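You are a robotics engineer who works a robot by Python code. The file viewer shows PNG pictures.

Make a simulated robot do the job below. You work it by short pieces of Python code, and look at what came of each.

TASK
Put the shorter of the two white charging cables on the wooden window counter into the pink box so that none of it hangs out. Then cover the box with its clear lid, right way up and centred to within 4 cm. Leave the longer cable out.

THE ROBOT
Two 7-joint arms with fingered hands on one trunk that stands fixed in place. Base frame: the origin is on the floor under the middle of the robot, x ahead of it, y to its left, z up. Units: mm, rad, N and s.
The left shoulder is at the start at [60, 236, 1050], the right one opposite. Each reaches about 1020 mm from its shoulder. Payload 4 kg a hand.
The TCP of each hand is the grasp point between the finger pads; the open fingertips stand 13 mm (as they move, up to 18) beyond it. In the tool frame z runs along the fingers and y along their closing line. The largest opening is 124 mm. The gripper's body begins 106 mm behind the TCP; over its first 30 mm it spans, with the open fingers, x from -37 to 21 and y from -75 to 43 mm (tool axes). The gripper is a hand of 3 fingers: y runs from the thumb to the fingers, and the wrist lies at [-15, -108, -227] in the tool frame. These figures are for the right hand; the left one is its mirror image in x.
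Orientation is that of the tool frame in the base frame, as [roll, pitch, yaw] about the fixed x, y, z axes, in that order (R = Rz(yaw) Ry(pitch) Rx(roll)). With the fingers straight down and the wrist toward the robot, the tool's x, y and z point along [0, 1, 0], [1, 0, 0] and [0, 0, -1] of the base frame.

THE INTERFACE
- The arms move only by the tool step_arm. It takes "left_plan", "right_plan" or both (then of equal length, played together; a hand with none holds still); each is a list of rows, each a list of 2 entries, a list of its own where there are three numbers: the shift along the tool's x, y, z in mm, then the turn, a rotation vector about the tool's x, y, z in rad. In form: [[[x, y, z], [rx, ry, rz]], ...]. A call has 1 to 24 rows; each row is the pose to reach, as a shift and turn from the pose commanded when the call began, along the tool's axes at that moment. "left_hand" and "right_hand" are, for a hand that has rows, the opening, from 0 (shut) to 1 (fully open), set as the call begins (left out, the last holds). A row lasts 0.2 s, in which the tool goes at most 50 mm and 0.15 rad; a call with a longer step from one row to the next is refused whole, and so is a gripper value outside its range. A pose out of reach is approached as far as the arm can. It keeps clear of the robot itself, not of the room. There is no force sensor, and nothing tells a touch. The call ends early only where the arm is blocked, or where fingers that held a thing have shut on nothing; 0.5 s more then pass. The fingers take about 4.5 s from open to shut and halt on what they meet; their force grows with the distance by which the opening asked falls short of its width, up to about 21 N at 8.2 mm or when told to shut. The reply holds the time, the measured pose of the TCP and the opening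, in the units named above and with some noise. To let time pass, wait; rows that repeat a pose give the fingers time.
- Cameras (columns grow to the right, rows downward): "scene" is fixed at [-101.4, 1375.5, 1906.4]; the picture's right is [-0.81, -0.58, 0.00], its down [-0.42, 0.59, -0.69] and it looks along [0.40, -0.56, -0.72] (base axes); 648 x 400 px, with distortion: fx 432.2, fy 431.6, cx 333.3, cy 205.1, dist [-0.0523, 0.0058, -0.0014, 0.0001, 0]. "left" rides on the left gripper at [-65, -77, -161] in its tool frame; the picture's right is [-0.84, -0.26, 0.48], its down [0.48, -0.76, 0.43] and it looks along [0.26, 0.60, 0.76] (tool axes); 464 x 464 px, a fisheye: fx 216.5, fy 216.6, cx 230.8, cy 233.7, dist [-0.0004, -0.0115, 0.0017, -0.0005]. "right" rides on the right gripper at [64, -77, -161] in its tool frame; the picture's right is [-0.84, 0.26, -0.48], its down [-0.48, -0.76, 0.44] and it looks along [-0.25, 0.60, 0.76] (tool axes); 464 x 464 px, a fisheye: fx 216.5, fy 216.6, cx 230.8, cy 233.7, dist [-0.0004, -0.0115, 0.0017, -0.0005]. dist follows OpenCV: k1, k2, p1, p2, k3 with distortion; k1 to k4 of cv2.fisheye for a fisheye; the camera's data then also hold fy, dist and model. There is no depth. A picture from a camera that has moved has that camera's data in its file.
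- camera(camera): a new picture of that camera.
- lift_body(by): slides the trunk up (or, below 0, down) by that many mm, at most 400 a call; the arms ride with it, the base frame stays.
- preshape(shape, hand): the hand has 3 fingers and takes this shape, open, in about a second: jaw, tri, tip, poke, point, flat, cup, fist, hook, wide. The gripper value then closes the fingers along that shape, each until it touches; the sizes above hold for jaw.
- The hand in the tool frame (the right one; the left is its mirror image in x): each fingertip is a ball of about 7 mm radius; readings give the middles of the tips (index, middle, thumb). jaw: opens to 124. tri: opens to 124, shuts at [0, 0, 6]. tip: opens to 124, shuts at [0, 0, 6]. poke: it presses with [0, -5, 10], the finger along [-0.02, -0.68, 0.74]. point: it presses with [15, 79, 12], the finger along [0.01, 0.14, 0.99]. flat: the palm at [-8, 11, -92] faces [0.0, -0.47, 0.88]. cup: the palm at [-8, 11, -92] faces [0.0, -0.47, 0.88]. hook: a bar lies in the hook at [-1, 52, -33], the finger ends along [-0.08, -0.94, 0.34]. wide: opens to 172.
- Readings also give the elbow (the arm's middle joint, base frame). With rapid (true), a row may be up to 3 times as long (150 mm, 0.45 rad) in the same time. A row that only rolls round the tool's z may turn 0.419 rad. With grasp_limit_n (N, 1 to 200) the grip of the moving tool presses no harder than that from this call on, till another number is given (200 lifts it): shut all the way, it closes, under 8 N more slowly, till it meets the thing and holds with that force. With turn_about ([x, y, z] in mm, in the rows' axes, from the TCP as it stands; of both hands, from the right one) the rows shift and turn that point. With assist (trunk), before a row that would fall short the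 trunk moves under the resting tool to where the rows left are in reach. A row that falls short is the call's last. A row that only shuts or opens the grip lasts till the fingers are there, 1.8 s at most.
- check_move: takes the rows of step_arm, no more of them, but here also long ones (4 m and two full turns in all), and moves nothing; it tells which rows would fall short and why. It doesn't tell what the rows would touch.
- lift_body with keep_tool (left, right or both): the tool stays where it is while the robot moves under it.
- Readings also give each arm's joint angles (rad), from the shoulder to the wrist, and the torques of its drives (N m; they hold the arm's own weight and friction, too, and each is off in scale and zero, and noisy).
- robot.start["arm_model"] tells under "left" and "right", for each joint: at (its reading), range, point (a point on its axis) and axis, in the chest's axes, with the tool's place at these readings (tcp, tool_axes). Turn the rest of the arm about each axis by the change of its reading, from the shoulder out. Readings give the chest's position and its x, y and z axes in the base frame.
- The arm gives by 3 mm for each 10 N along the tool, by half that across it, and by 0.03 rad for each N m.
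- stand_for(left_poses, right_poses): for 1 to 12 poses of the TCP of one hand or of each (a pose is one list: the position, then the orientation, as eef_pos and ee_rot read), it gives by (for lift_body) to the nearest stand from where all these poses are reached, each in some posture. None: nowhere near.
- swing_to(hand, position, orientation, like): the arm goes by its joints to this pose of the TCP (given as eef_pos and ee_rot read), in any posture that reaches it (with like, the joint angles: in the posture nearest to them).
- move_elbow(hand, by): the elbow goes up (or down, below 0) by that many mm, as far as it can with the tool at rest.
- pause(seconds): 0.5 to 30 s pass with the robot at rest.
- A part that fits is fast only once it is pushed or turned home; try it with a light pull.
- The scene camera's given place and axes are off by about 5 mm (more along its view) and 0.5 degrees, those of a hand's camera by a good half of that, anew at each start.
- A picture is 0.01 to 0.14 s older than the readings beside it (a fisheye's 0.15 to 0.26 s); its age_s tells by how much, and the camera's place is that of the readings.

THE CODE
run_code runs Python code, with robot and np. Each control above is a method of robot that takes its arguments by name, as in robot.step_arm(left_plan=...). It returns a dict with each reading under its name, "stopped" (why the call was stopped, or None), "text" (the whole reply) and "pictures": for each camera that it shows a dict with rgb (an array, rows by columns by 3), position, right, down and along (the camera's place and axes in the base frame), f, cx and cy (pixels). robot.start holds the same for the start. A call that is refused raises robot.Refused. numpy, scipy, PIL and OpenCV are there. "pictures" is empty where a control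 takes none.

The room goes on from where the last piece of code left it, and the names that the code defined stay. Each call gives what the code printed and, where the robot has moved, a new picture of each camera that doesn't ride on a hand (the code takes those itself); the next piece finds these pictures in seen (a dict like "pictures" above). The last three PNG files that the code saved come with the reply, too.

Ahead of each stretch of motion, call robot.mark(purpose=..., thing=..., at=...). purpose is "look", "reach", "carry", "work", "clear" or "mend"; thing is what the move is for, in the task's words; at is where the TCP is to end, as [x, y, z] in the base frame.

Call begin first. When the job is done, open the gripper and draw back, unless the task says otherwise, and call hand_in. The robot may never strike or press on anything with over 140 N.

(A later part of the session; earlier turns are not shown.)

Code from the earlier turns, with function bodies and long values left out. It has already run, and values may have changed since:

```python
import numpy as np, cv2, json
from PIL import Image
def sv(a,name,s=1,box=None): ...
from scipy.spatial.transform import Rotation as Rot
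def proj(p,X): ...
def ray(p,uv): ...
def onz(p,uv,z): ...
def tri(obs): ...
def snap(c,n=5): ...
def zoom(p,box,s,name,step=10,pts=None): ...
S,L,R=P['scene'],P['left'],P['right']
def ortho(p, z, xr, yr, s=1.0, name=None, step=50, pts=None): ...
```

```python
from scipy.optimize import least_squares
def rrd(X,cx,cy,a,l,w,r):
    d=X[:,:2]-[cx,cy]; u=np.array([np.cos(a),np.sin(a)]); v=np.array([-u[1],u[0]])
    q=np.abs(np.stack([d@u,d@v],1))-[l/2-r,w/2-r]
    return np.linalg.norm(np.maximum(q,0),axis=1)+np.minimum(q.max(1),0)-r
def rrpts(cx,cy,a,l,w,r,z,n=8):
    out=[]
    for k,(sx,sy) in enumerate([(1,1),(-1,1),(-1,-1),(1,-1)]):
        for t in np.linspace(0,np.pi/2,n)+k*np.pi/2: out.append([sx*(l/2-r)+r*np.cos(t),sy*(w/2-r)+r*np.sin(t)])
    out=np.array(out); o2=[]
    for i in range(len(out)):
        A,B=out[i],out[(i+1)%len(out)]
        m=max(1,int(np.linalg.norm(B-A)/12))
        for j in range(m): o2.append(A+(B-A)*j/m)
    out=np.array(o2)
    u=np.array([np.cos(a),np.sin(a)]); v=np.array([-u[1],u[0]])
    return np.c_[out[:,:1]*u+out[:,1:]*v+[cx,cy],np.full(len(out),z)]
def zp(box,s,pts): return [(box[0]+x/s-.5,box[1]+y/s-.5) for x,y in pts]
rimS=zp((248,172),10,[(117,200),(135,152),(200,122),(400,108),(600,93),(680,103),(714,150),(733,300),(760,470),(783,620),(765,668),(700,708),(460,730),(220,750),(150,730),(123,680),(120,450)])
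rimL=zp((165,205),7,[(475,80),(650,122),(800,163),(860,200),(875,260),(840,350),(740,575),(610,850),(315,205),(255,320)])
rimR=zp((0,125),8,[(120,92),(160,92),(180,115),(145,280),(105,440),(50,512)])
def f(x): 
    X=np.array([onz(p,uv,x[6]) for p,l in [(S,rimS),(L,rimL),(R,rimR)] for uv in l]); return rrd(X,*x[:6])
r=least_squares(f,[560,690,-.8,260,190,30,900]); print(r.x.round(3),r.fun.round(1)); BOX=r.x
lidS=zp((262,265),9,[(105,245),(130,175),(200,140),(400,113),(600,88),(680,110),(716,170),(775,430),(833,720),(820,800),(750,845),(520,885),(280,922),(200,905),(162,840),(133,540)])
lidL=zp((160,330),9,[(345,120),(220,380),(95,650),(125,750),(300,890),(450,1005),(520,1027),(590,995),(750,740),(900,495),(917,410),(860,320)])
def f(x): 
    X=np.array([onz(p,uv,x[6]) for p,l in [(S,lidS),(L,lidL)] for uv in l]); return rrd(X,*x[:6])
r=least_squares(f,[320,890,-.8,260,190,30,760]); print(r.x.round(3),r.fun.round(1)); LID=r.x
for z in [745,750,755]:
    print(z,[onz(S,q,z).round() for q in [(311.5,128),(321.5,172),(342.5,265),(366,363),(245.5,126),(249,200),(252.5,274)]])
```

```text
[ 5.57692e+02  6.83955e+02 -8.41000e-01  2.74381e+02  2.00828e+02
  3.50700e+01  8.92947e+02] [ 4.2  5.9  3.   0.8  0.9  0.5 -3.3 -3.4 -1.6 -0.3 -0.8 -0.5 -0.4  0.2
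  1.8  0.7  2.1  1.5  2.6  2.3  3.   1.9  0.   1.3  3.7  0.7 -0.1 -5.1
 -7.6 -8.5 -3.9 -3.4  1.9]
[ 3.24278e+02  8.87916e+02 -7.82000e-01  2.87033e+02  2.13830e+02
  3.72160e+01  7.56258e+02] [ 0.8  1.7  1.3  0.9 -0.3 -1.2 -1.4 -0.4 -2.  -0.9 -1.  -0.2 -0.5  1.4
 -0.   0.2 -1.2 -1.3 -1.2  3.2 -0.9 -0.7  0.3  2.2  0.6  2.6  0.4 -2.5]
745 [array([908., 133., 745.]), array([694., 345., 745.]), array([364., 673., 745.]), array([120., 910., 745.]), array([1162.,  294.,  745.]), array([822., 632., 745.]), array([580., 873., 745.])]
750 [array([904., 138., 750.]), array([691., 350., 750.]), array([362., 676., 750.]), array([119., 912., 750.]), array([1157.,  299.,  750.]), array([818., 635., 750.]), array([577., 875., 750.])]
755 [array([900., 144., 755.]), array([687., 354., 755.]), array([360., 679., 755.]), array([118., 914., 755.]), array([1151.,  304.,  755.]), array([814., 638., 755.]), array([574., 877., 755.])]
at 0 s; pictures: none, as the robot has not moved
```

```python
a=ortho(S,752,(690,1030),(160,540),2.6,'s.png');b=ortho(L,752,(690,1030),(160,540),2.6,'l.png');c=ortho(R,752,(690,1030),(160,540),2.6,'r.png')
AM=robot.start['arm_model']['left']
def fk(q,chest=np.array([1.5,.7,1050.2])):
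    Rm=np.eye(3);t=np.zeros(3);pts=[]
    for i in range(7):
        p=np.array(AM['point'][i]);ax=np.array(AM['axis'][i]);ax=ax/np.linalg.norm(ax)
        pts.append(Rm@p+t+chest)
        Ri=Rot.from_rotvec(ax*(q[i]-AM['at'][i])).as_matrix()
        t=t+Rm@(p-Ri@p);Rm=Rm@Ri
    return Rm@np.array(AM['tcp'])+t+chest,Rm@np.array(AM['tool_axes']).T,np.array(pts)
lo,hi=np.array(AM['range']).T
def ik(p,Rm,q0,cz=1050.2):
    ch=np.array([1.5,.7,cz]);q0=np.clip(q0,lo+.03,hi-.03)
    def f(q):
        a,b,_=fk(q,ch); return np.r_[a-p,300*Rot.from_matrix(b@Rm.T).as_rotvec(),.5*(q-q0)]
    r=least_squares(f,q0,bounds=(lo+.02,hi-.02)); return r.x,np.linalg.norm(r.fun[:6])
def down(psi,tilt=0,side=0):
    y=np.array([np.cos(psi),np.sin(psi),0]);z=np.array([0,0,-1.]);x=np.cross(y,z)
    return np.c_[x,y,z]@Rot.from_rotvec([-tilt,0,0]).as_matrix()@Rot.from_rotvec([0,side,0]).as_matrix()
q0=np.array(robot.start['left_joint angles'])
print(fk(q0)[:2])
for p,psi in [((900,440,763),45),((875,452,763),80),((925,415,763),35),((821,348,763),0),((821,348,763),-20),((840,440,763),-55)]:
  for tilt in [0,8]:
    for cz in [1050,990]:
        q,e=ik(np.array(p),down(np.radians(psi),np.radians(tilt)),q0,cz); print(p,psi,tilt,cz,q.round(2),round(e,1))
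```

```text
(array([ 432.14188723,  575.35004755, 1113.47255456]), array([[ 1.28123254e-03,  9.99999691e-01,  3.72442925e-04],
       [ 9.99998921e-01, -1.28064213e-03,  1.37281289e-03],
       [ 1.37368847e-03,  3.70244694e-04, -1.00000009e+00]]))
(900, 440, 763) 45 0 1050 [ 0.32  1.41  0.62  0.43  1.61 -0.95 -2.13] 0.0
(900, 440, 763) 45 0 990 [ 0.31  1.32  0.61  0.48  1.65 -1.01 -2.14] 0.0
(900, 440, 763) 45 8 1050 [ 0.3   1.27  0.32  0.75  1.57 -0.8  -1.76] 0.0
(900, 440, 763) 45 8 990 [ 0.28  1.18  0.35  0.78  1.62 -0.85 -1.82] 0.0
(875, 452, 763) 80 0 1050 [ 0.22  1.51  0.55  0.2   1.58 -1.28 -1.66] 14.5
(875, 452, 763) 80 0 990 [ 0.18  1.44  0.45  0.2   1.7  -1.34 -1.71] 12.6
(875, 452, 763) 80 8 1050 [ 0.19  1.54  0.53  0.2   1.45 -1.29 -1.59] 8.7
(875, 452, 763) 80 8 990 [ 0.16  1.47  0.55  0.2   1.45 -1.35 -1.65] 5.8
(925, 415, 763) 35 0 1050 [ 0.26  1.52  0.78  0.2   1.61 -0.9  -2.44] 6.7
(925, 415, 763) 35 0 990 [ 0.23  1.45  0.81  0.21  1.6  -0.98 -2.48] 4.7
(925, 415, 763) 35 8 1050 [ 0.31  1.34  0.44  0.63  1.57 -0.73 -2.  ] 0.0
(925, 415, 763) 35 8 990 [ 0.29  1.25  0.46  0.68  1.62 -0.79 -2.05] 0.0
(821, 348, 763) 0 0 1050 [ 0.02  1.01 -0.34  1.26  0.36  0.21 -0.55] 0.0
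(821, 348, 763) 0 0 990 [-0.03  0.93 -0.38  1.27  0.3   0.29 -0.47] 0.0
(821, 348, 763) 0 8 1050 [ 0.16  0.95 -0.11  1.39  0.4  -0.04 -0.74] 0.0
(821, 348, 763) 0 8 990 [ 0.06  0.86 -0.22  1.41  0.42  0.05 -0.69] 0.0
(821, 348, 763) -20 0 1050 [ 0.24  1.02 -0.04  1.16  0.26  0.38 -0.92] 0.0
(821, 348, 763) -20 0 990 [ 0.19  0.93 -0.08  1.17  0.24  0.45 -0.86] 0.0
(821, 348, 763) -20 8 1050 [ 0.41  0.99  0.2   1.28  0.27  0.2  -1.08] 0.0
(821, 348, 763) -20 8 990 [ 0.34  0.88  0.13  1.3   0.3   0.27 -1.04] 0.0
(840, 440, 763) -55 0 1050 [ 0.39  1.42 -0.03  0.2   0.36  1.25 -1.49] 15.0
(840, 440, 763) -55 0 990 [ 0.37  1.34 -0.03  0.2   0.35  1.31 -1.44] 13.1
(840, 440, 763) -55 8 1050 [ 0.44  1.43  0.04  0.2   0.44  1.25 -1.56] 11.5
(840, 440, 763) -55 8 990 [ 0.42  1.35  0.03  0.2   0.44  1.31 -1.51] 8.7
at 0 s; pictures: s.png, l.png, r.png
```

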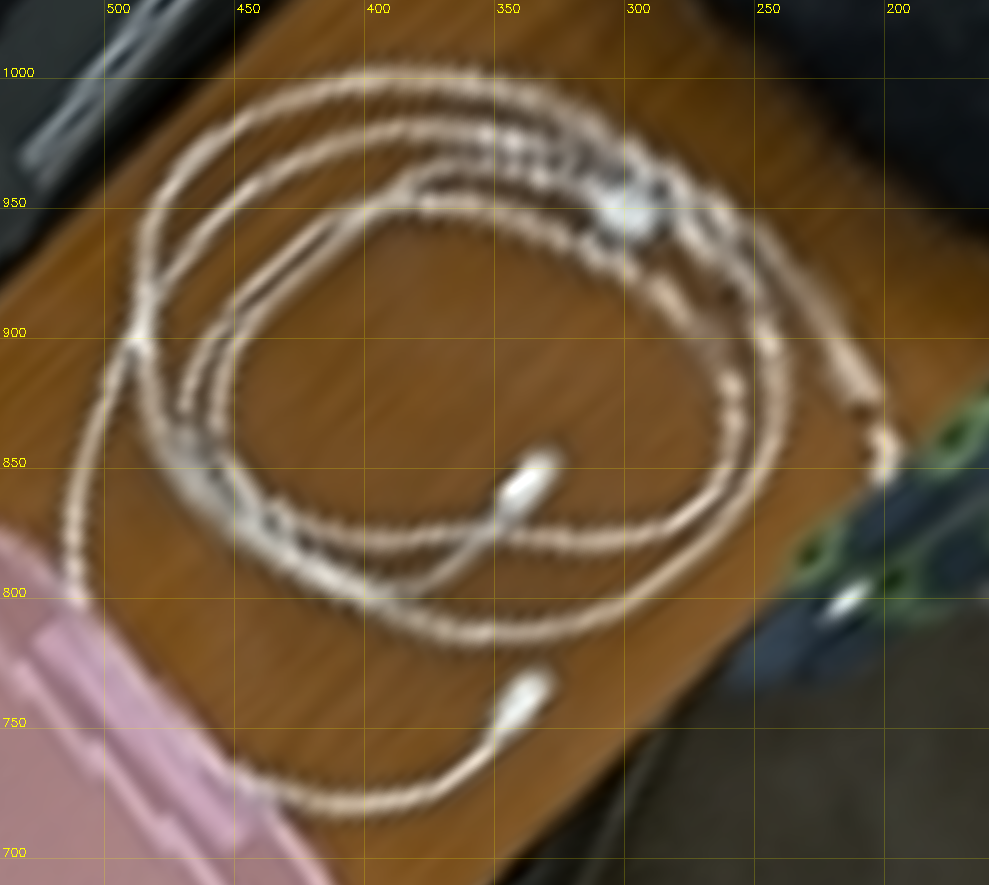

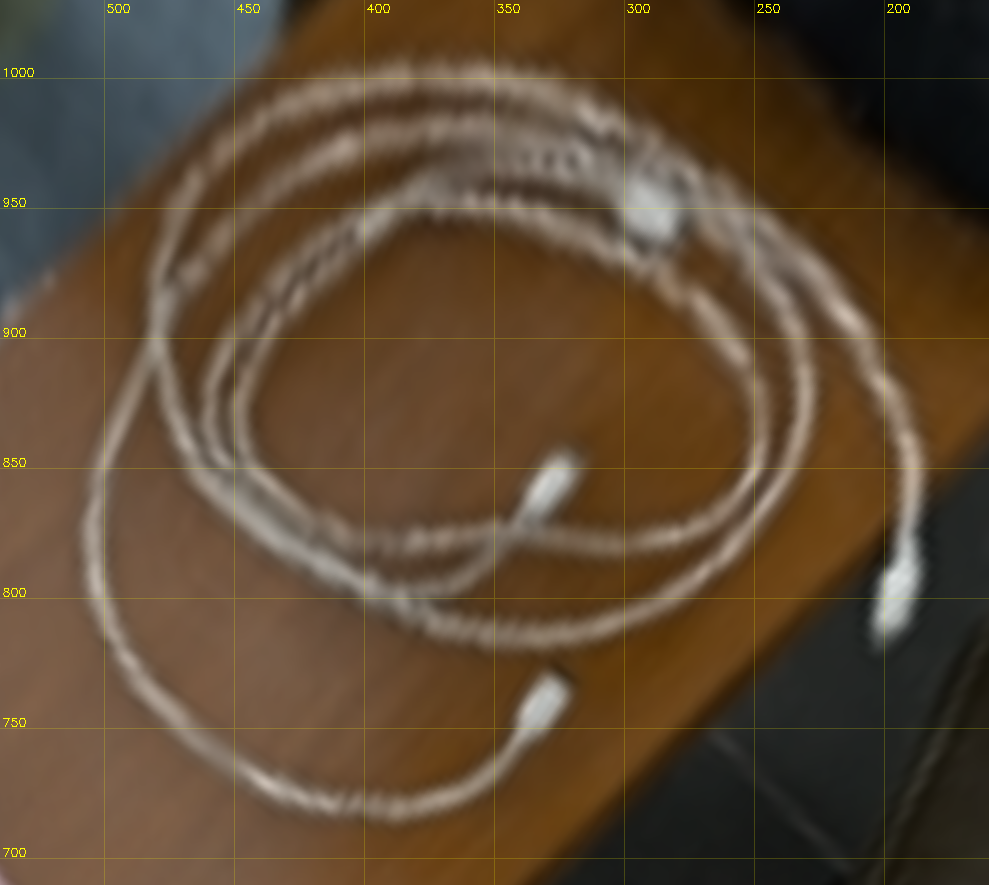

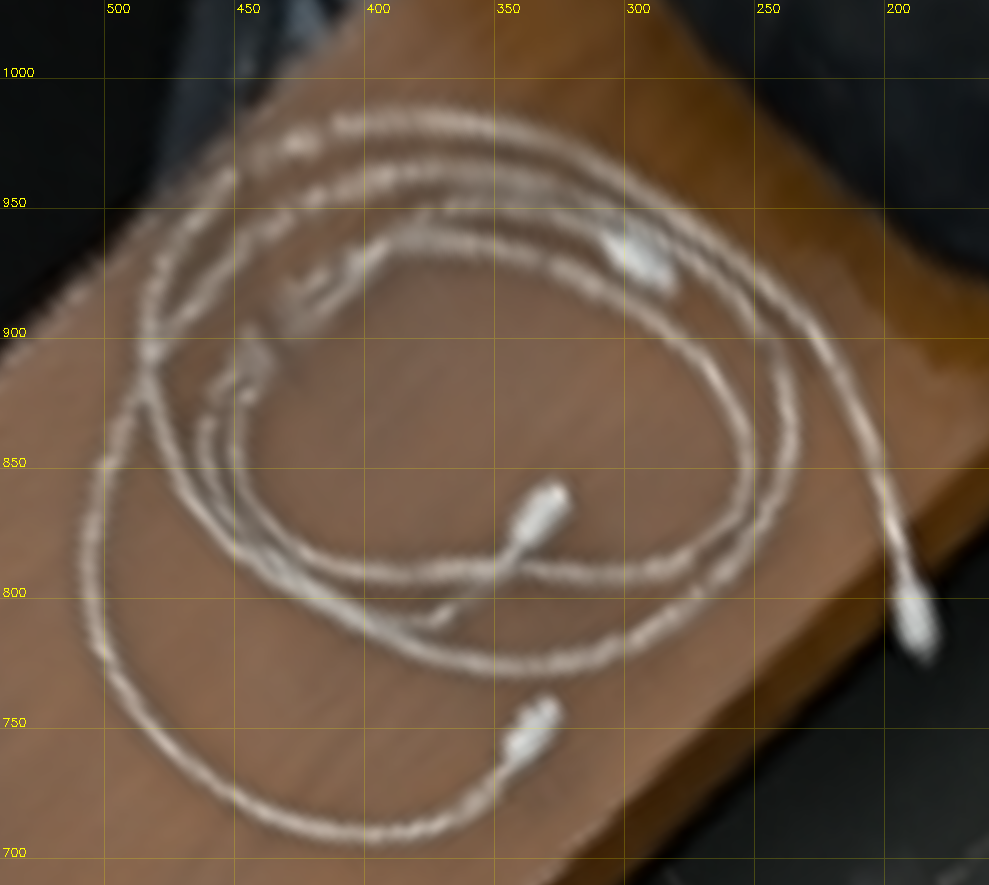

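```python
from scipy.spatial.transform import Slerp
from scipy.interpolate import PchipInterpolator
CMD={'p':np.array(robot.start['left_eef_pos'],float),'R':down(0)}
LAST={'r':robot.start}
def pose(r=None):
    r=r or LAST['r']; return np.array(r['left_eef_pos'],float),Rot.from_euler('xyz',r['left_ee_rot']).as_matrix()
def path(wps,v=40,w=.12,n=None,smooth=True):
    ps=[CMD['p']]+[np.array(a,float) for a,b in wps]; Rs=[CMD['R']]
    for a,b in wps: Rs.append(Rs[-1] if b is None else b)
    c=[0]
    for i in range(len(wps)): c.append(c[-1]+max(np.linalg.norm(ps[i+1]-ps[i])/v,Rot.from_matrix(Rs[i].T@Rs[i+1]).magnitude()/w,1e-3))
    T=c[-1]
    N=n or int(np.ceil(T+2))
    sp=np.minimum(1,np.minimum(np.arange(1,N+1),np.arange(N,0,-1))/3.); s=np.cumsum(sp)/sp.sum()*T; s[-1]=T
    f=PchipInterpolator(c,np.array(ps)) if smooth else (lambda t:np.array([np.interp(t,c,np.array(ps)[:,k]) for k in range(3)]))
    sl=Slerp(c,Rot.from_matrix(Rs))
    return [(f(t),sl(min(t,T)).as_matrix()) for t in s]
def rows(pl): return [[(CMD['R'].T@(p-CMD['p'])).tolist(),Rot.from_matrix(CMD['R'].T@Rm).as_rotvec().tolist()] for p,Rm in pl]
def rep(r):
    LAST['r']=r; p,Rm=pose(r)
    print('t',r['clock'],'stop',r['stopped'],'pos',p,'cmd',CMD['p'].round(1),'roterr',Rot.from_matrix(CMD['R'].T@Rm).as_rotvec().round(3),'w',r['left_grip_width'],'tips',r['left_fingertips'],'\n q',r['left_joint angles'],'tau',r['left_joint torques'],'chest',r['chest position'],'elbow',r['left_elbow'])
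def run(pl,hand=None,**kw):
    for i in range(0,len(pl),24):
        ch=pl[i:i+24]; a=dict(left_plan=rows(ch),**kw)
        if hand is not None and i==0: a['left_hand']=hand
        r=robot.step_arm(**a); CMD['p'],CMD['R']=ch[-1]; rep(r)
        if r['stopped']:
            print(r['text']); CMD['p'],CMD['R']=pose(r); break
    return r
def go(wps,hand=None,v=40,w=.12,n=None,**kw): return run(path(wps,v,w,n),hand,**kw)
def chk(wps,**kw): print(robot.check_move(left_plan=rows(path(wps,**kw)[:24]))['text'])
d2r=np.radians
W=[((690,500,990),down(d2r(10))),((800,445,835),down(d2r(16)))]
chk(W)
robot.mark(purpose='reach',thing='shorter white charging cable',at=[825,350,763])
go(W,hand=.32)
L1=snap('left',6)
sv(L1['rgb'],'l.png',2)
ortho(L1,752,(690,1030),(160,540),2.6,'r.png');
```

```text
every row is in reach
left fingertips at the last pose, as now bent (base frame): [[868.0, 456.0, 832.0], [863.0, 472.0, 832.0], [733.0, 426.0, 835.0]]
t 4.2 stop None pos [798.2 444.6 837.4] cmd [800. 445. 835.] roterr [-0.002 -0.     0.004] w 40.3 tips [[-7.8, 27.2, 4.4], [9.5, 27.1, 4.4], [0.2, -27.7, 8.5]] 
 q [0.068, 0.843, -0.349, 1.309, -0.188, 0.271, 0.117] tau [-10.25, -27.8, 0.19, -9.18, -0.08, -0.73, 0.01] chest [2.2, 0.7, 1050.2] elbow [377.7, 348.8, 1260.8]
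at 4 s; pictures: scene, l.png, r.png
```

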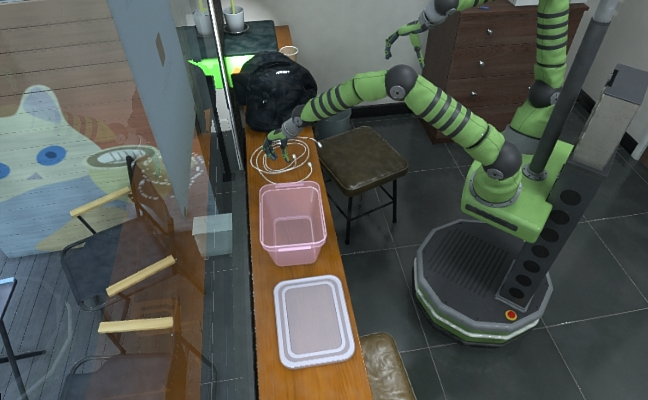

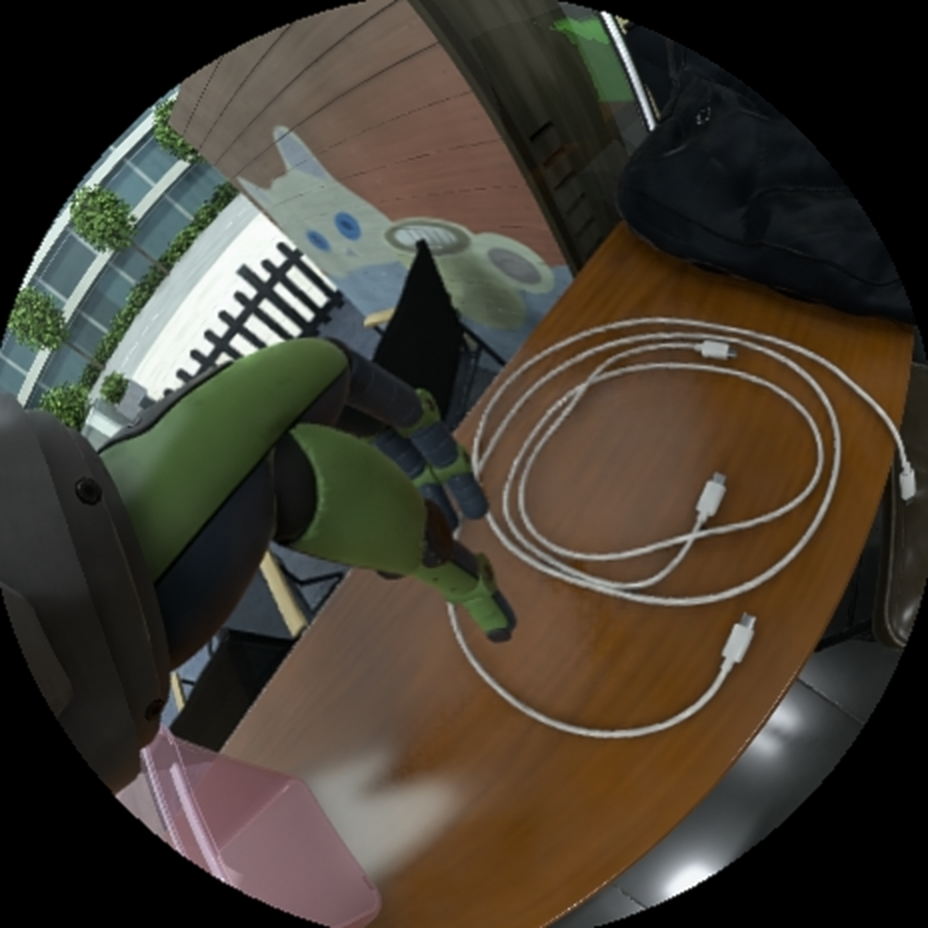

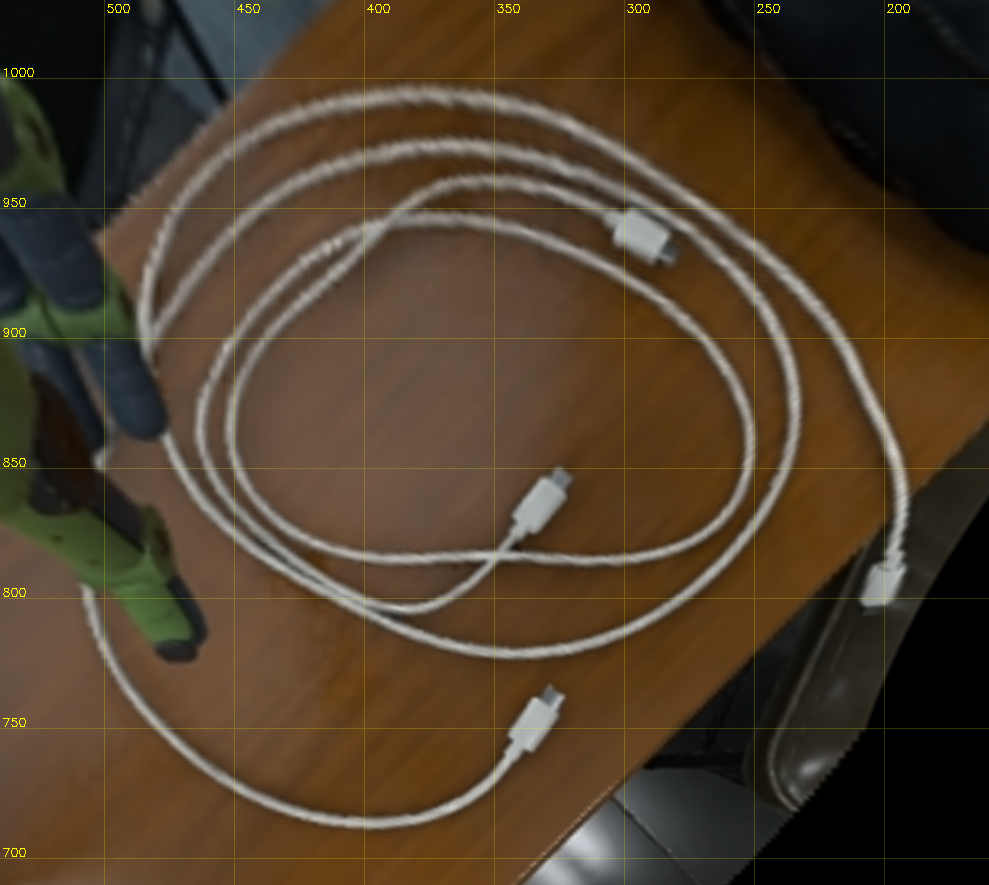

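```python
zoom(L1,(240,225,380,325),8,'l.png')
zoom(L1,(200,200,280,330),8,'r.png',pts=[pose()[0]+pose()[1]@np.array(t) for t in LAST['r']['left_fingertips']])
S1=snap('scene',6);R1=snap('right',6)
tp=[pose()[0]+pose()[1]@np.array(t) for t in LAST['r']['left_fingertips']]
zoom(R1,(30,105,130,215),9,'s.png',pts=tp)
```

```text
at 4 s; pictures: l.png, r.png, s.png
```

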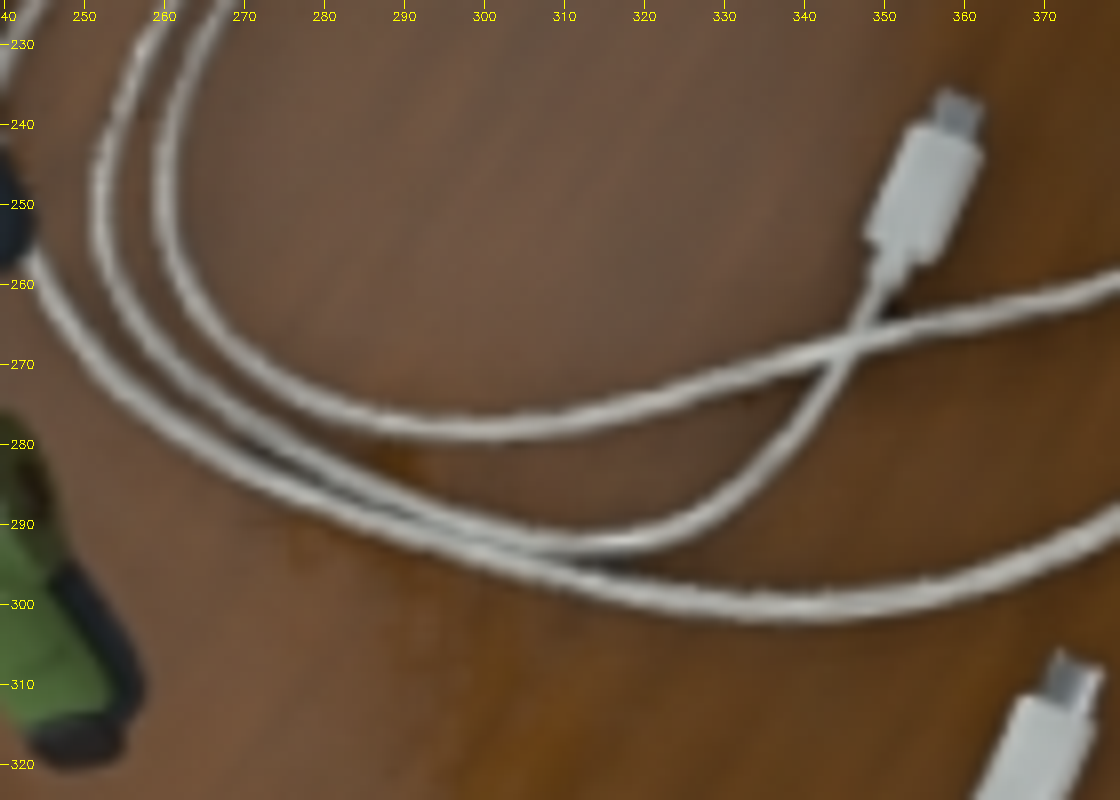

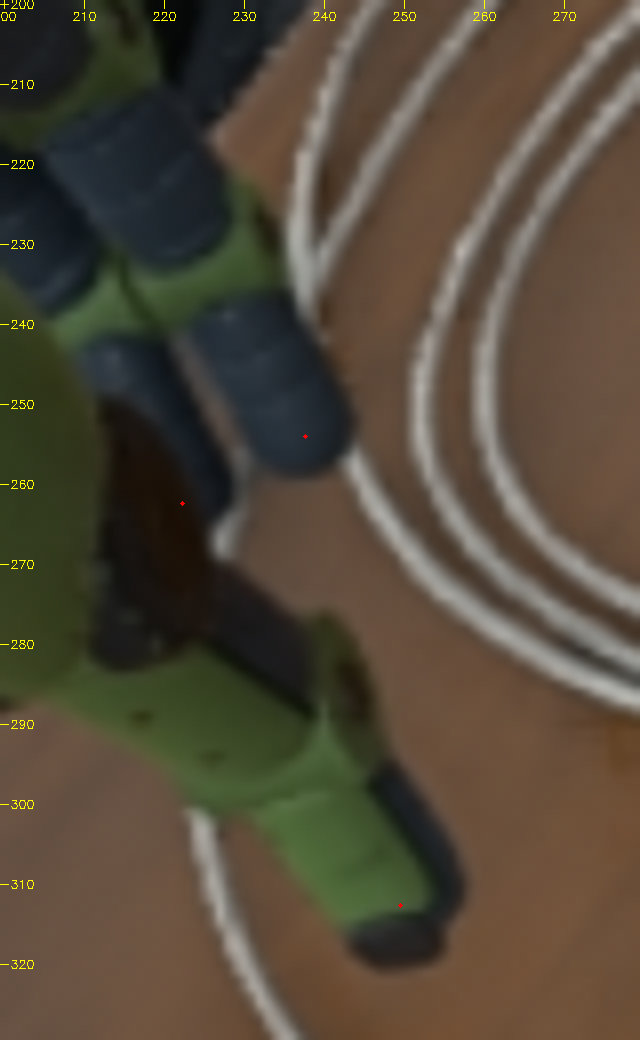

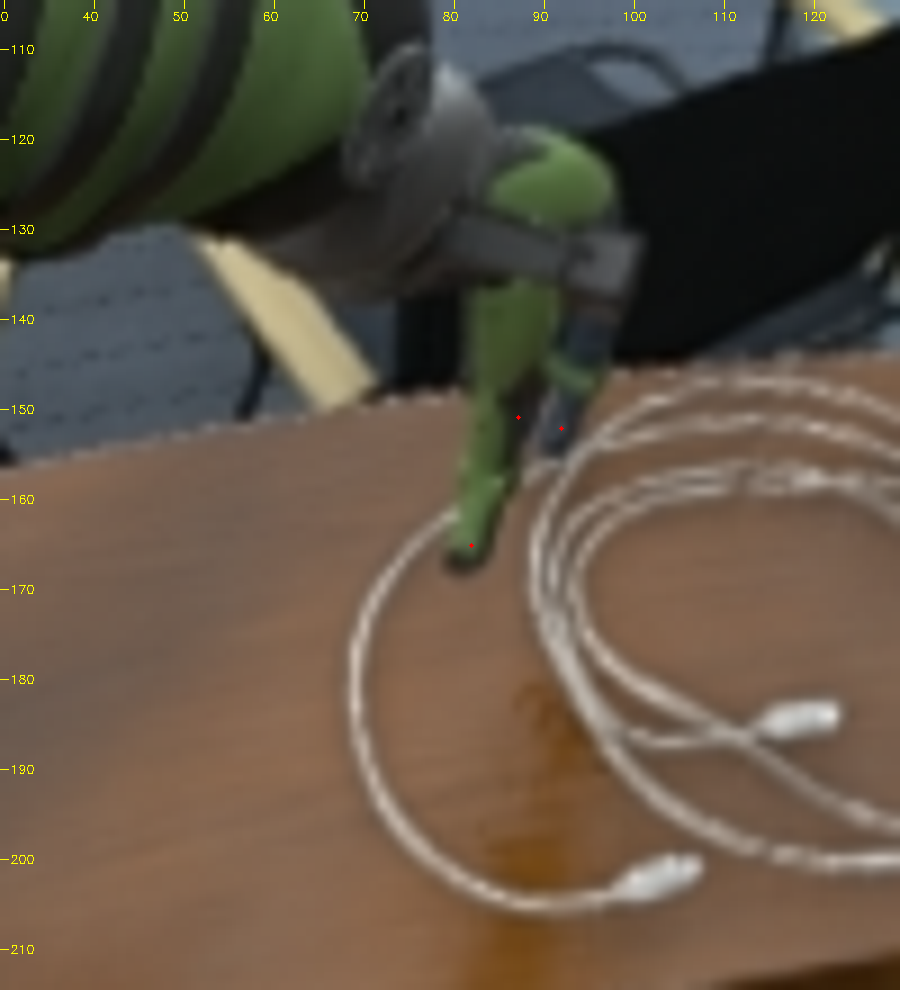

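```python
def adj(p,e):
    q=dict(p);B=np.c_[p['right'],p['down'],p['along']];B2=B@Rot.from_rotvec(e[3:6]).as_matrix()
    q['position']=p['position']+B@e[:3];q['right'],q['down'],q['along']=B2.T;return q
def o2px(p,z,xr,yr,s,xy): return proj(p,[xr[1]-xy[1]/s,yr[1]-xy[0]/s,z])
oo=lambda xy:o2px(L1,752,(690,1030),(160,540),2.6,xy)
VIEWS={'S':(S,'scene'),'L':(L,'left'),'R':(R,'right'),'L1':(L1,'left')}
OBS={'inA':{'S':(293.7,155.7),'L':(317,161.5),'R':(118.7,184.5),'L1':(355,248.5)},
'inB':{'S':(280.6,142),'L':(310.5,140.7),'R':(143.7,171.7),'L1':oo((641,234))},
'outA':{'S':(309,164),'L':(330.4,177.7),'R':(103,202.2),'L1':oo((535,725))},
'c2':{'S':(295,159.5),'L':(316.3,166.5),'R':(111.5,186.3),'L1':(346,267.7)},
'c1':{'S':(257,168),'L':(271.3,173),'R':(95,154.5),'L1':(238,237.5)}}
KNOWN=[('L1',tp[0],(236.5,252)),('L1',tp[2],(250.3,311.5)),('R',tp[0],(91,152.5)),('R',tp[2],(81.5,165.3))]
ZOFF={'inA':4,'inB':4,'outA':4,'c2':4,'c1':4}
def BA():
    names=list(OBS);vs=list(VIEWS);cams=['scene','left','right']
    sig={'scene':[5,5,8,.008,.008,.008],'left':[2.5,2.5,3,.005,.005,.005],'right':[2.5,2.5,3,.005,.005,.005]};sv_=np.array([1,1,1,.002,.002,.002])
    X0=[tri([(VIEWS[v][0],uv) for v,uv in OBS[n].items()])[0] for n in names]
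    x0=np.r_[np.zeros(18+6*len(vs)),np.ravel(X0),750]
    def un(x):
        E={c:x[6*i:6*i+6]*sig[c] for i,c in enumerate(cams)}
        V={v:adj(VIEWS[v][0],E[VIEWS[v][1]]+x[18+6*i:24+6*i]*sv_) for i,v in enumerate(vs)}
        return E,V,dict(zip(names,x[18+6*len(vs):-1].reshape(-1,3)))
    def f(x):
        E,V,X=un(x);o=[x[:18+6*len(vs)]]
        for n in names:
            for v,uv in OBS[n].items(): o.append((proj(V[v],X[n])-uv)/.6)
            if n in ZOFF:o.append([(X[n][2]-ZOFF[n]-x[-1])/1.5])
        for v,Xk,uv in KNOWN:o.append((proj(V[v],Xk)-uv)/1.2)
        return np.concatenate(o)
    r=least_squares(f,x0,loss='soft_l1');E,V,X=un(r.x)
    print('cost',r.cost,'z',r.x[-1],'+-',np.sqrt(np.linalg.inv(r.jac.T@r.jac)[-1,-1]))
    for c in E:print(c,E[c].round(4))
    for n in X:print(n,X[n].round(1))
    return E,V,X
np.set_printoptions(suppress=True,linewidth=160)
E,V,X=BA()
for n in OBS: print(n,tri([(VIEWS[v][0],OBS[n][v]) for v in ['L','L1']]))
```

```text
cost 8.547339770688902 z 749.0211596017109 +- 3.799928166458021
scene [ 1.1142  0.2154  1.976  -0.0003  0.0065 -0.0062]
left [ 0.4119  0.6479  0.8435 -0.0061  0.0009  0.0046]
right [ 0.1427 -0.1694 -0.1241  0.0012  0.001   0.0009]
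inA [833.  333.3 752.9]
inB [935.  294.8 753. ]
outA [749.4 335.1 752.8]
c2 [813.6 349.  753.1]
c1 [891.4 482.3 753.3]
inA (array([830.31639462, 334.14106832, 766.05209483]), [0.3, 0.3])
inB (array([918.46505912, 300.98656833, 778.54095394]), [0.0, 0.0])
outA (array([750.75159921, 335.35188963, 761.58120816]), [0.0, 0.0])
c2 (array([810.58353292, 349.11204675, 769.23557476]), [0.8, 0.8])
c1 (array([889.29149797, 479.28326858, 763.42596895]), [1.8, 1.8])
at 4 s; pictures: none, as the robot has not moved
```

```python
RG=down(d2r(18),d2r(-6))
robot.mark(purpose='reach',thing='shorter white charging cable',at=[809,356,763])
go([((809,356,785),RG)],hand=.22,v=25)
L2=snap('left',6)
tp2=[pose()[0]+pose()[1]@np.array(t) for t in LAST['r']['left_fingertips']]
sv(L2['rgb'],'s.png',2)
zoom(L2,(190,200,330,400),6,'l.png',pts=tp2+[X['c2'],X['inA'],X['outA']])
ortho(adj(L2,E['left']),753,(690,1030),(160,540),2.6,'r.png',pts=list(X.values()));
```

```text
t 6.2 stop None pos [807.3 355.6 785.9] cmd [809. 356. 785.] roterr [0.001 0.003 0.004] w 28.4 tips [[-8.5, 19.6, 4.9], [10.0, 21.3, 5.2], [-0.1, -21.7, 7.2]] 
 q [-0.084, 1.0, -0.45, 1.239, -0.154, 0.361, 0.288] tau [-10.45, -28.57, -0.94, -9.28, -0.02, -0.71, 0.0] chest [2.3, 0.4, 1050.2] elbow [412.9, 285.5, 1229.6]
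at 6 s; pictures: scene, s.png, l.png, r.png
```

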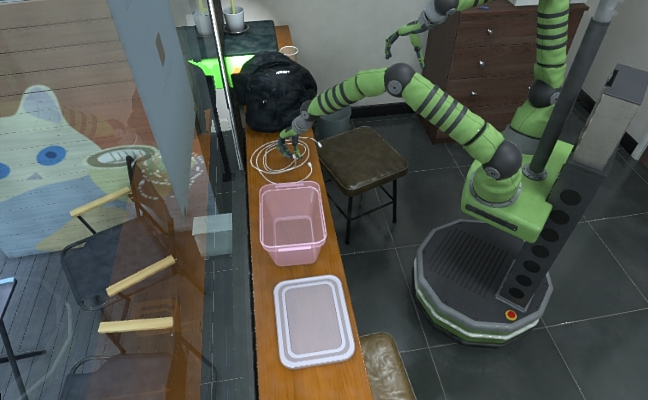

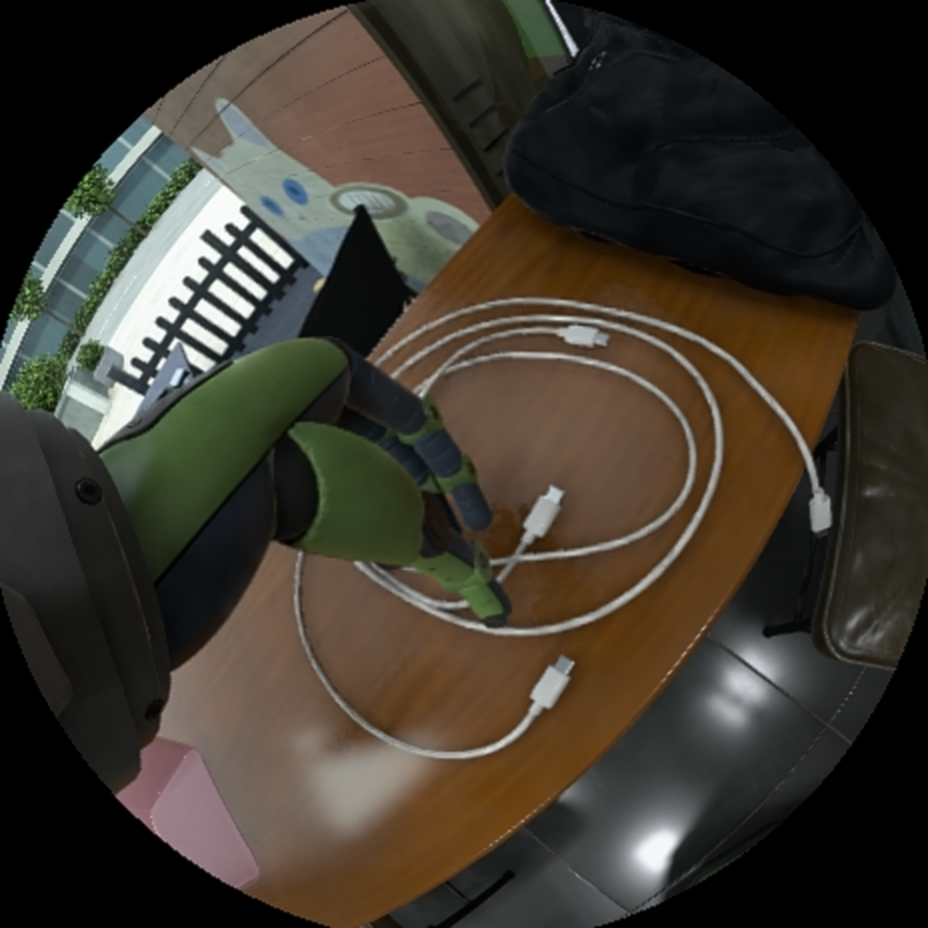

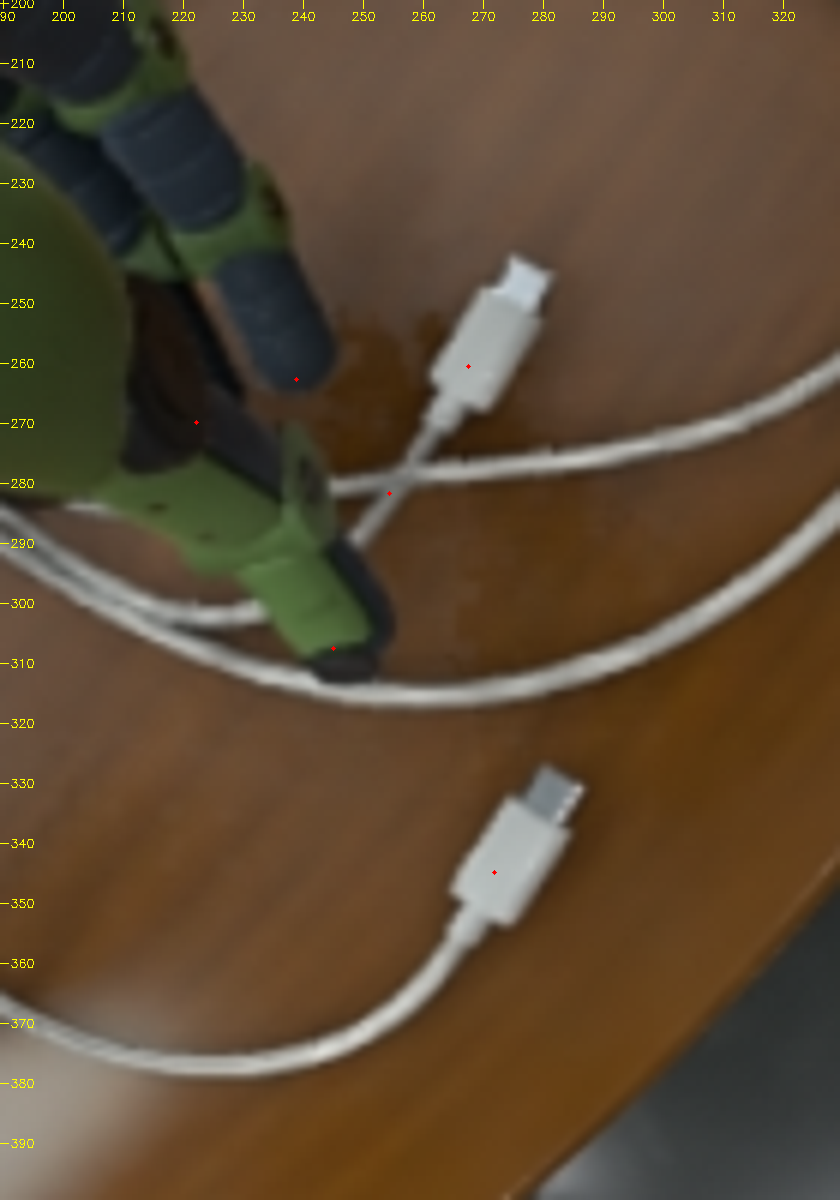

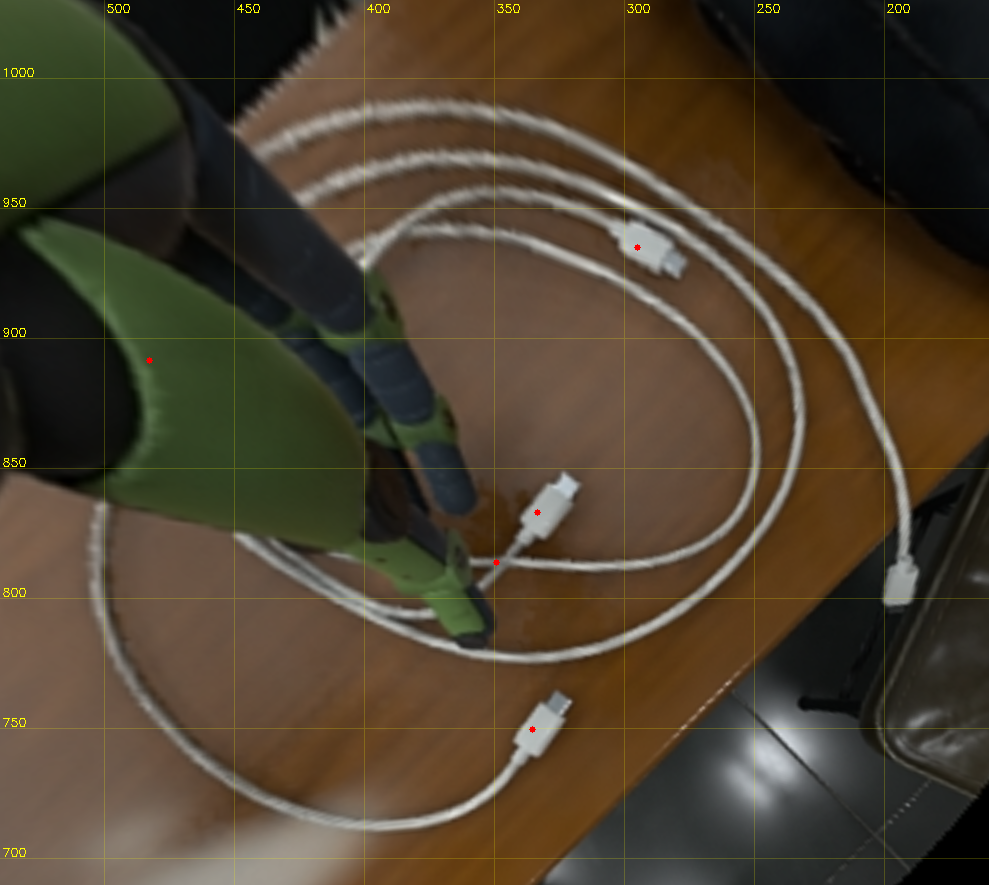

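```python
VIEWS['L2']=(L2,'left')
L2a=adj(L2,E['left'])
OBS['inA']['L2']=(270.5,257.8);OBS['outA']['L2']=(274.6,343);OBS['c2']['L2']=(256.7,279.2);OBS['inB']['L2']=o2px(L2a,753,(690,1030),(160,540),2.6,(647,247))
E,V,X=BA()
for n in ['inA','inB','outA','c2']: print(n,tri([(VIEWS[v][0],OBS[n][v]) for v in ['L2','L1']]))
```

```text
cost 10.105171582979606 z 747.3373822060303 +- 3.3844044616395883
scene [ 1.1967  0.3699  1.6352 -0.0005  0.0065 -0.0063]
left [-0.5271  0.7776  0.98   -0.0064  0.0023  0.0042]
right [ 0.3944  0.1051 -0.3357  0.0006  0.0015  0.0009]
inA [833.9 332.5 751. ]
inB [936.8 293.5 751. ]
outA [749.4 334.8 751.5]
c2 [814.2 348.7 751.5]
c1 [892.4 482.7 751.7]
inA (array([837.91022677, 331.9231655 , 746.04795442]), [0.2, 0.2])
inB (array([944.73278246, 291.77134783, 745.93556738]), [0.2, 0.2])
outA (array([751.03220654, 333.74912811, 748.608273  ]), [0.2, 0.2])
c2 (array([817.38546538, 348.50084511, 747.26212915]), [0.2, 0.2])
at 6 s; pictures: none, as the robot has not moved
```

```python
def rd(n=6):
    rs=[robot.camera(camera='scene') for i in range(n)]
    if 'left_eef_pos' not in rs[0]: print(rs[0].keys()); return
    for k in ['left_eef_pos','left_fingertips','left_joint torques','left_grip_width']:
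        print(k,np.mean([r[k] for r in rs],0).round(2).tolist())
    print('roterr',np.mean([Rot.from_matrix(CMD['R'].T@pose(r)[1]).as_rotvec() for r in rs],0).round(4))
rd()
go([((813.5,355.3,761.5),RG)],v=10)
rd()
L3=snap('left',6)
zoom(L3,(190,200,330,400),6,'l.png')
```

```text
dict_keys(['stopped', 'text', 'taken', 'pictures'])
t 7.6 stop None pos [813.1 355.6 764.1] cmd [813.5 355.3 761.5] roterr [-0.001  0.002  0.004] w 28.5 tips [[-7.6, 18.8, 3.6], [10.0, 21.3, 5.2], [-0.1, -21.7, 7.2]] 
 q [-0.065, 1.045, -0.445, 1.208, -0.148, 0.342, 0.29] tau [-10.57, -26.36, -0.64, -8.32, 0.07, -0.55, 0.01] chest [2.2, 0.4, 1050.2] elbow [420.8, 287.0, 1210.7]
dict_keys(['stopped', 'text', 'taken', 'pictures'])
at 8 s; pictures: scene, l.png
```

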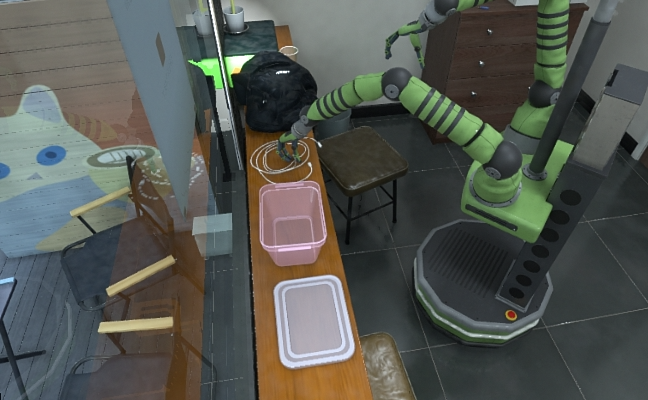

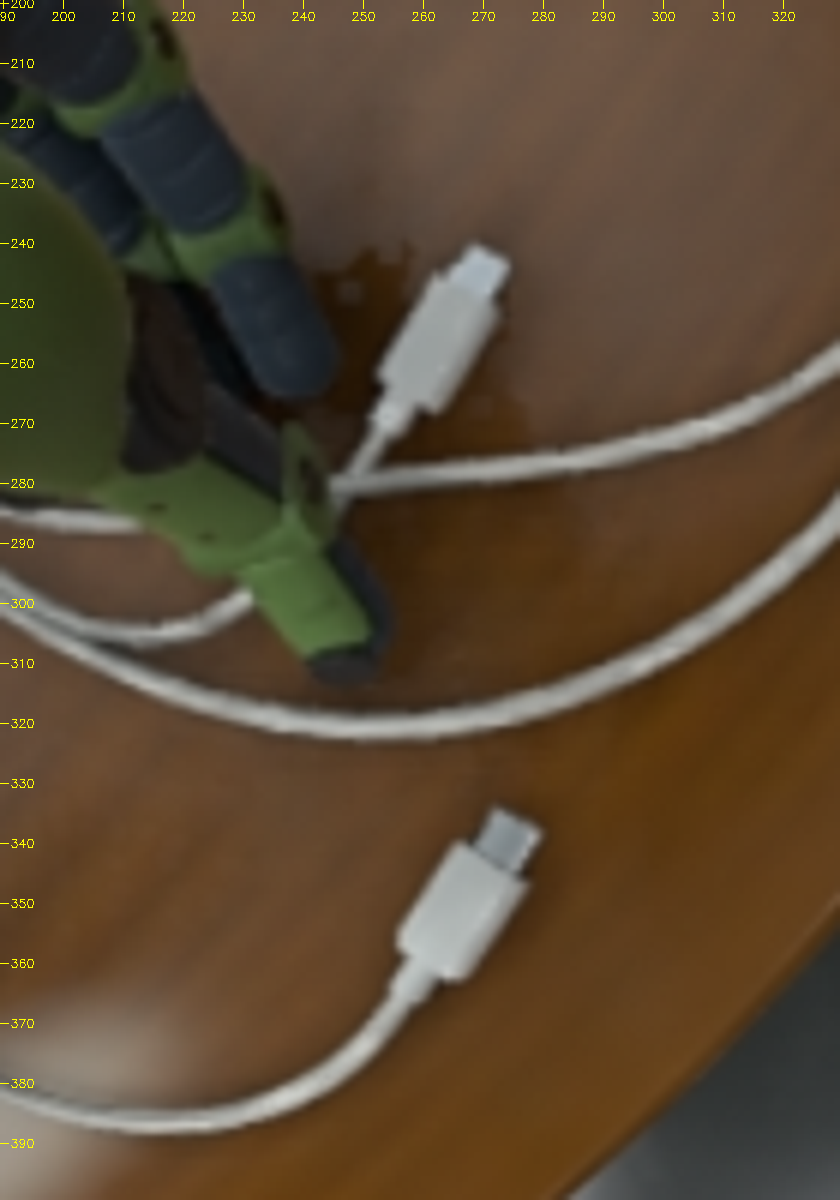

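```python
go([((813.5,355.3,761.0),RG)],hand=0,n=6)
L3=snap('left',4)
zoom(L3,(190,200,330,400),6,'l.png')
```

```text
t 10.4 stop None pos [812.1 355.5 763.1] cmd [813.5 355.3 761. ] roterr [0.001 0.002 0.004] w 0.0 tips [[-7.5, 0.2, 3.5], [8.9, 3.0, 4.9], [0.9, -6.2, 7.1]] 
 q [-0.065, 1.047, -0.443, 1.208, -0.148, 0.344, 0.29] tau [-10.11, -28.67, -0.84, -9.37, -0.06, -0.64, -0.09] chest [2.3, 0.4, 1050.2] elbow [421.8, 286.2, 1208.1]
at 10 s; pictures: scene, l.png
```

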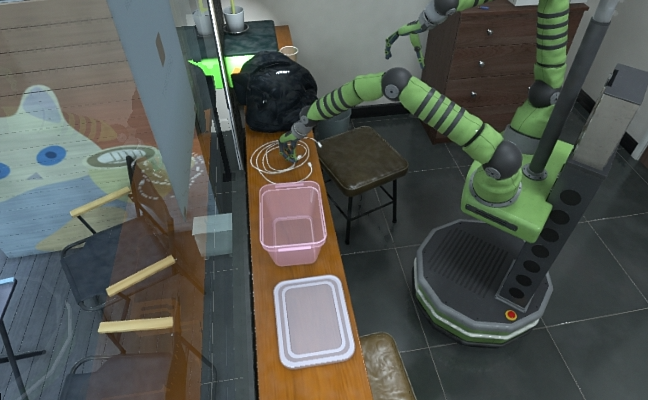

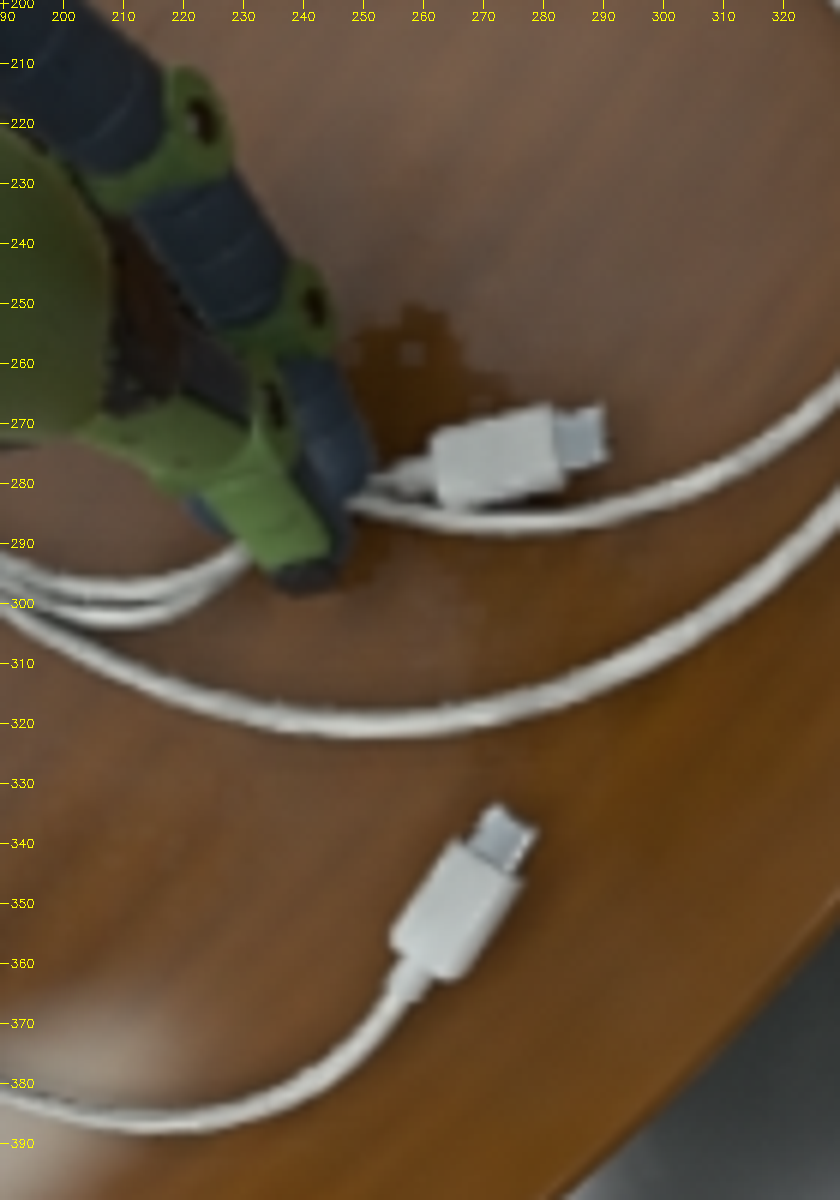

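```python
robot.mark(purpose='carry',thing='shorter white charging cable',at=[558,684,850])
go([((828,353,850),RG)],v=15)
L4=snap('left',4);R4=snap('right',4);S4=snap('scene',4)
sv(L4['rgb'],'l.png',2)
zoom(R4,(50,105,180,230),8,'r.png')
zoom(S4,(235,100,335,200),9,'s.png')
```

```text
t 12.6 stop None pos [827.3 352.5 851.8] cmd [828. 353. 850.] roterr [0.001 0.002 0.004] w 0.0 tips [[-7.5, 0.2, 3.5], [8.9, 3.0, 4.9], [2.8, -6.4, 6.6]] 
 q [-0.101, 0.958, -0.44, 1.133, -0.152, 0.513, 0.271] tau [-10.16, -27.62, -0.36, -10.08, 0.03, -0.59, -0.09] chest [2.3, 0.4, 1050.2] elbow [406.8, 287.0, 1243.9]
at 13 s; pictures: scene, l.png, r.png, s.png
```

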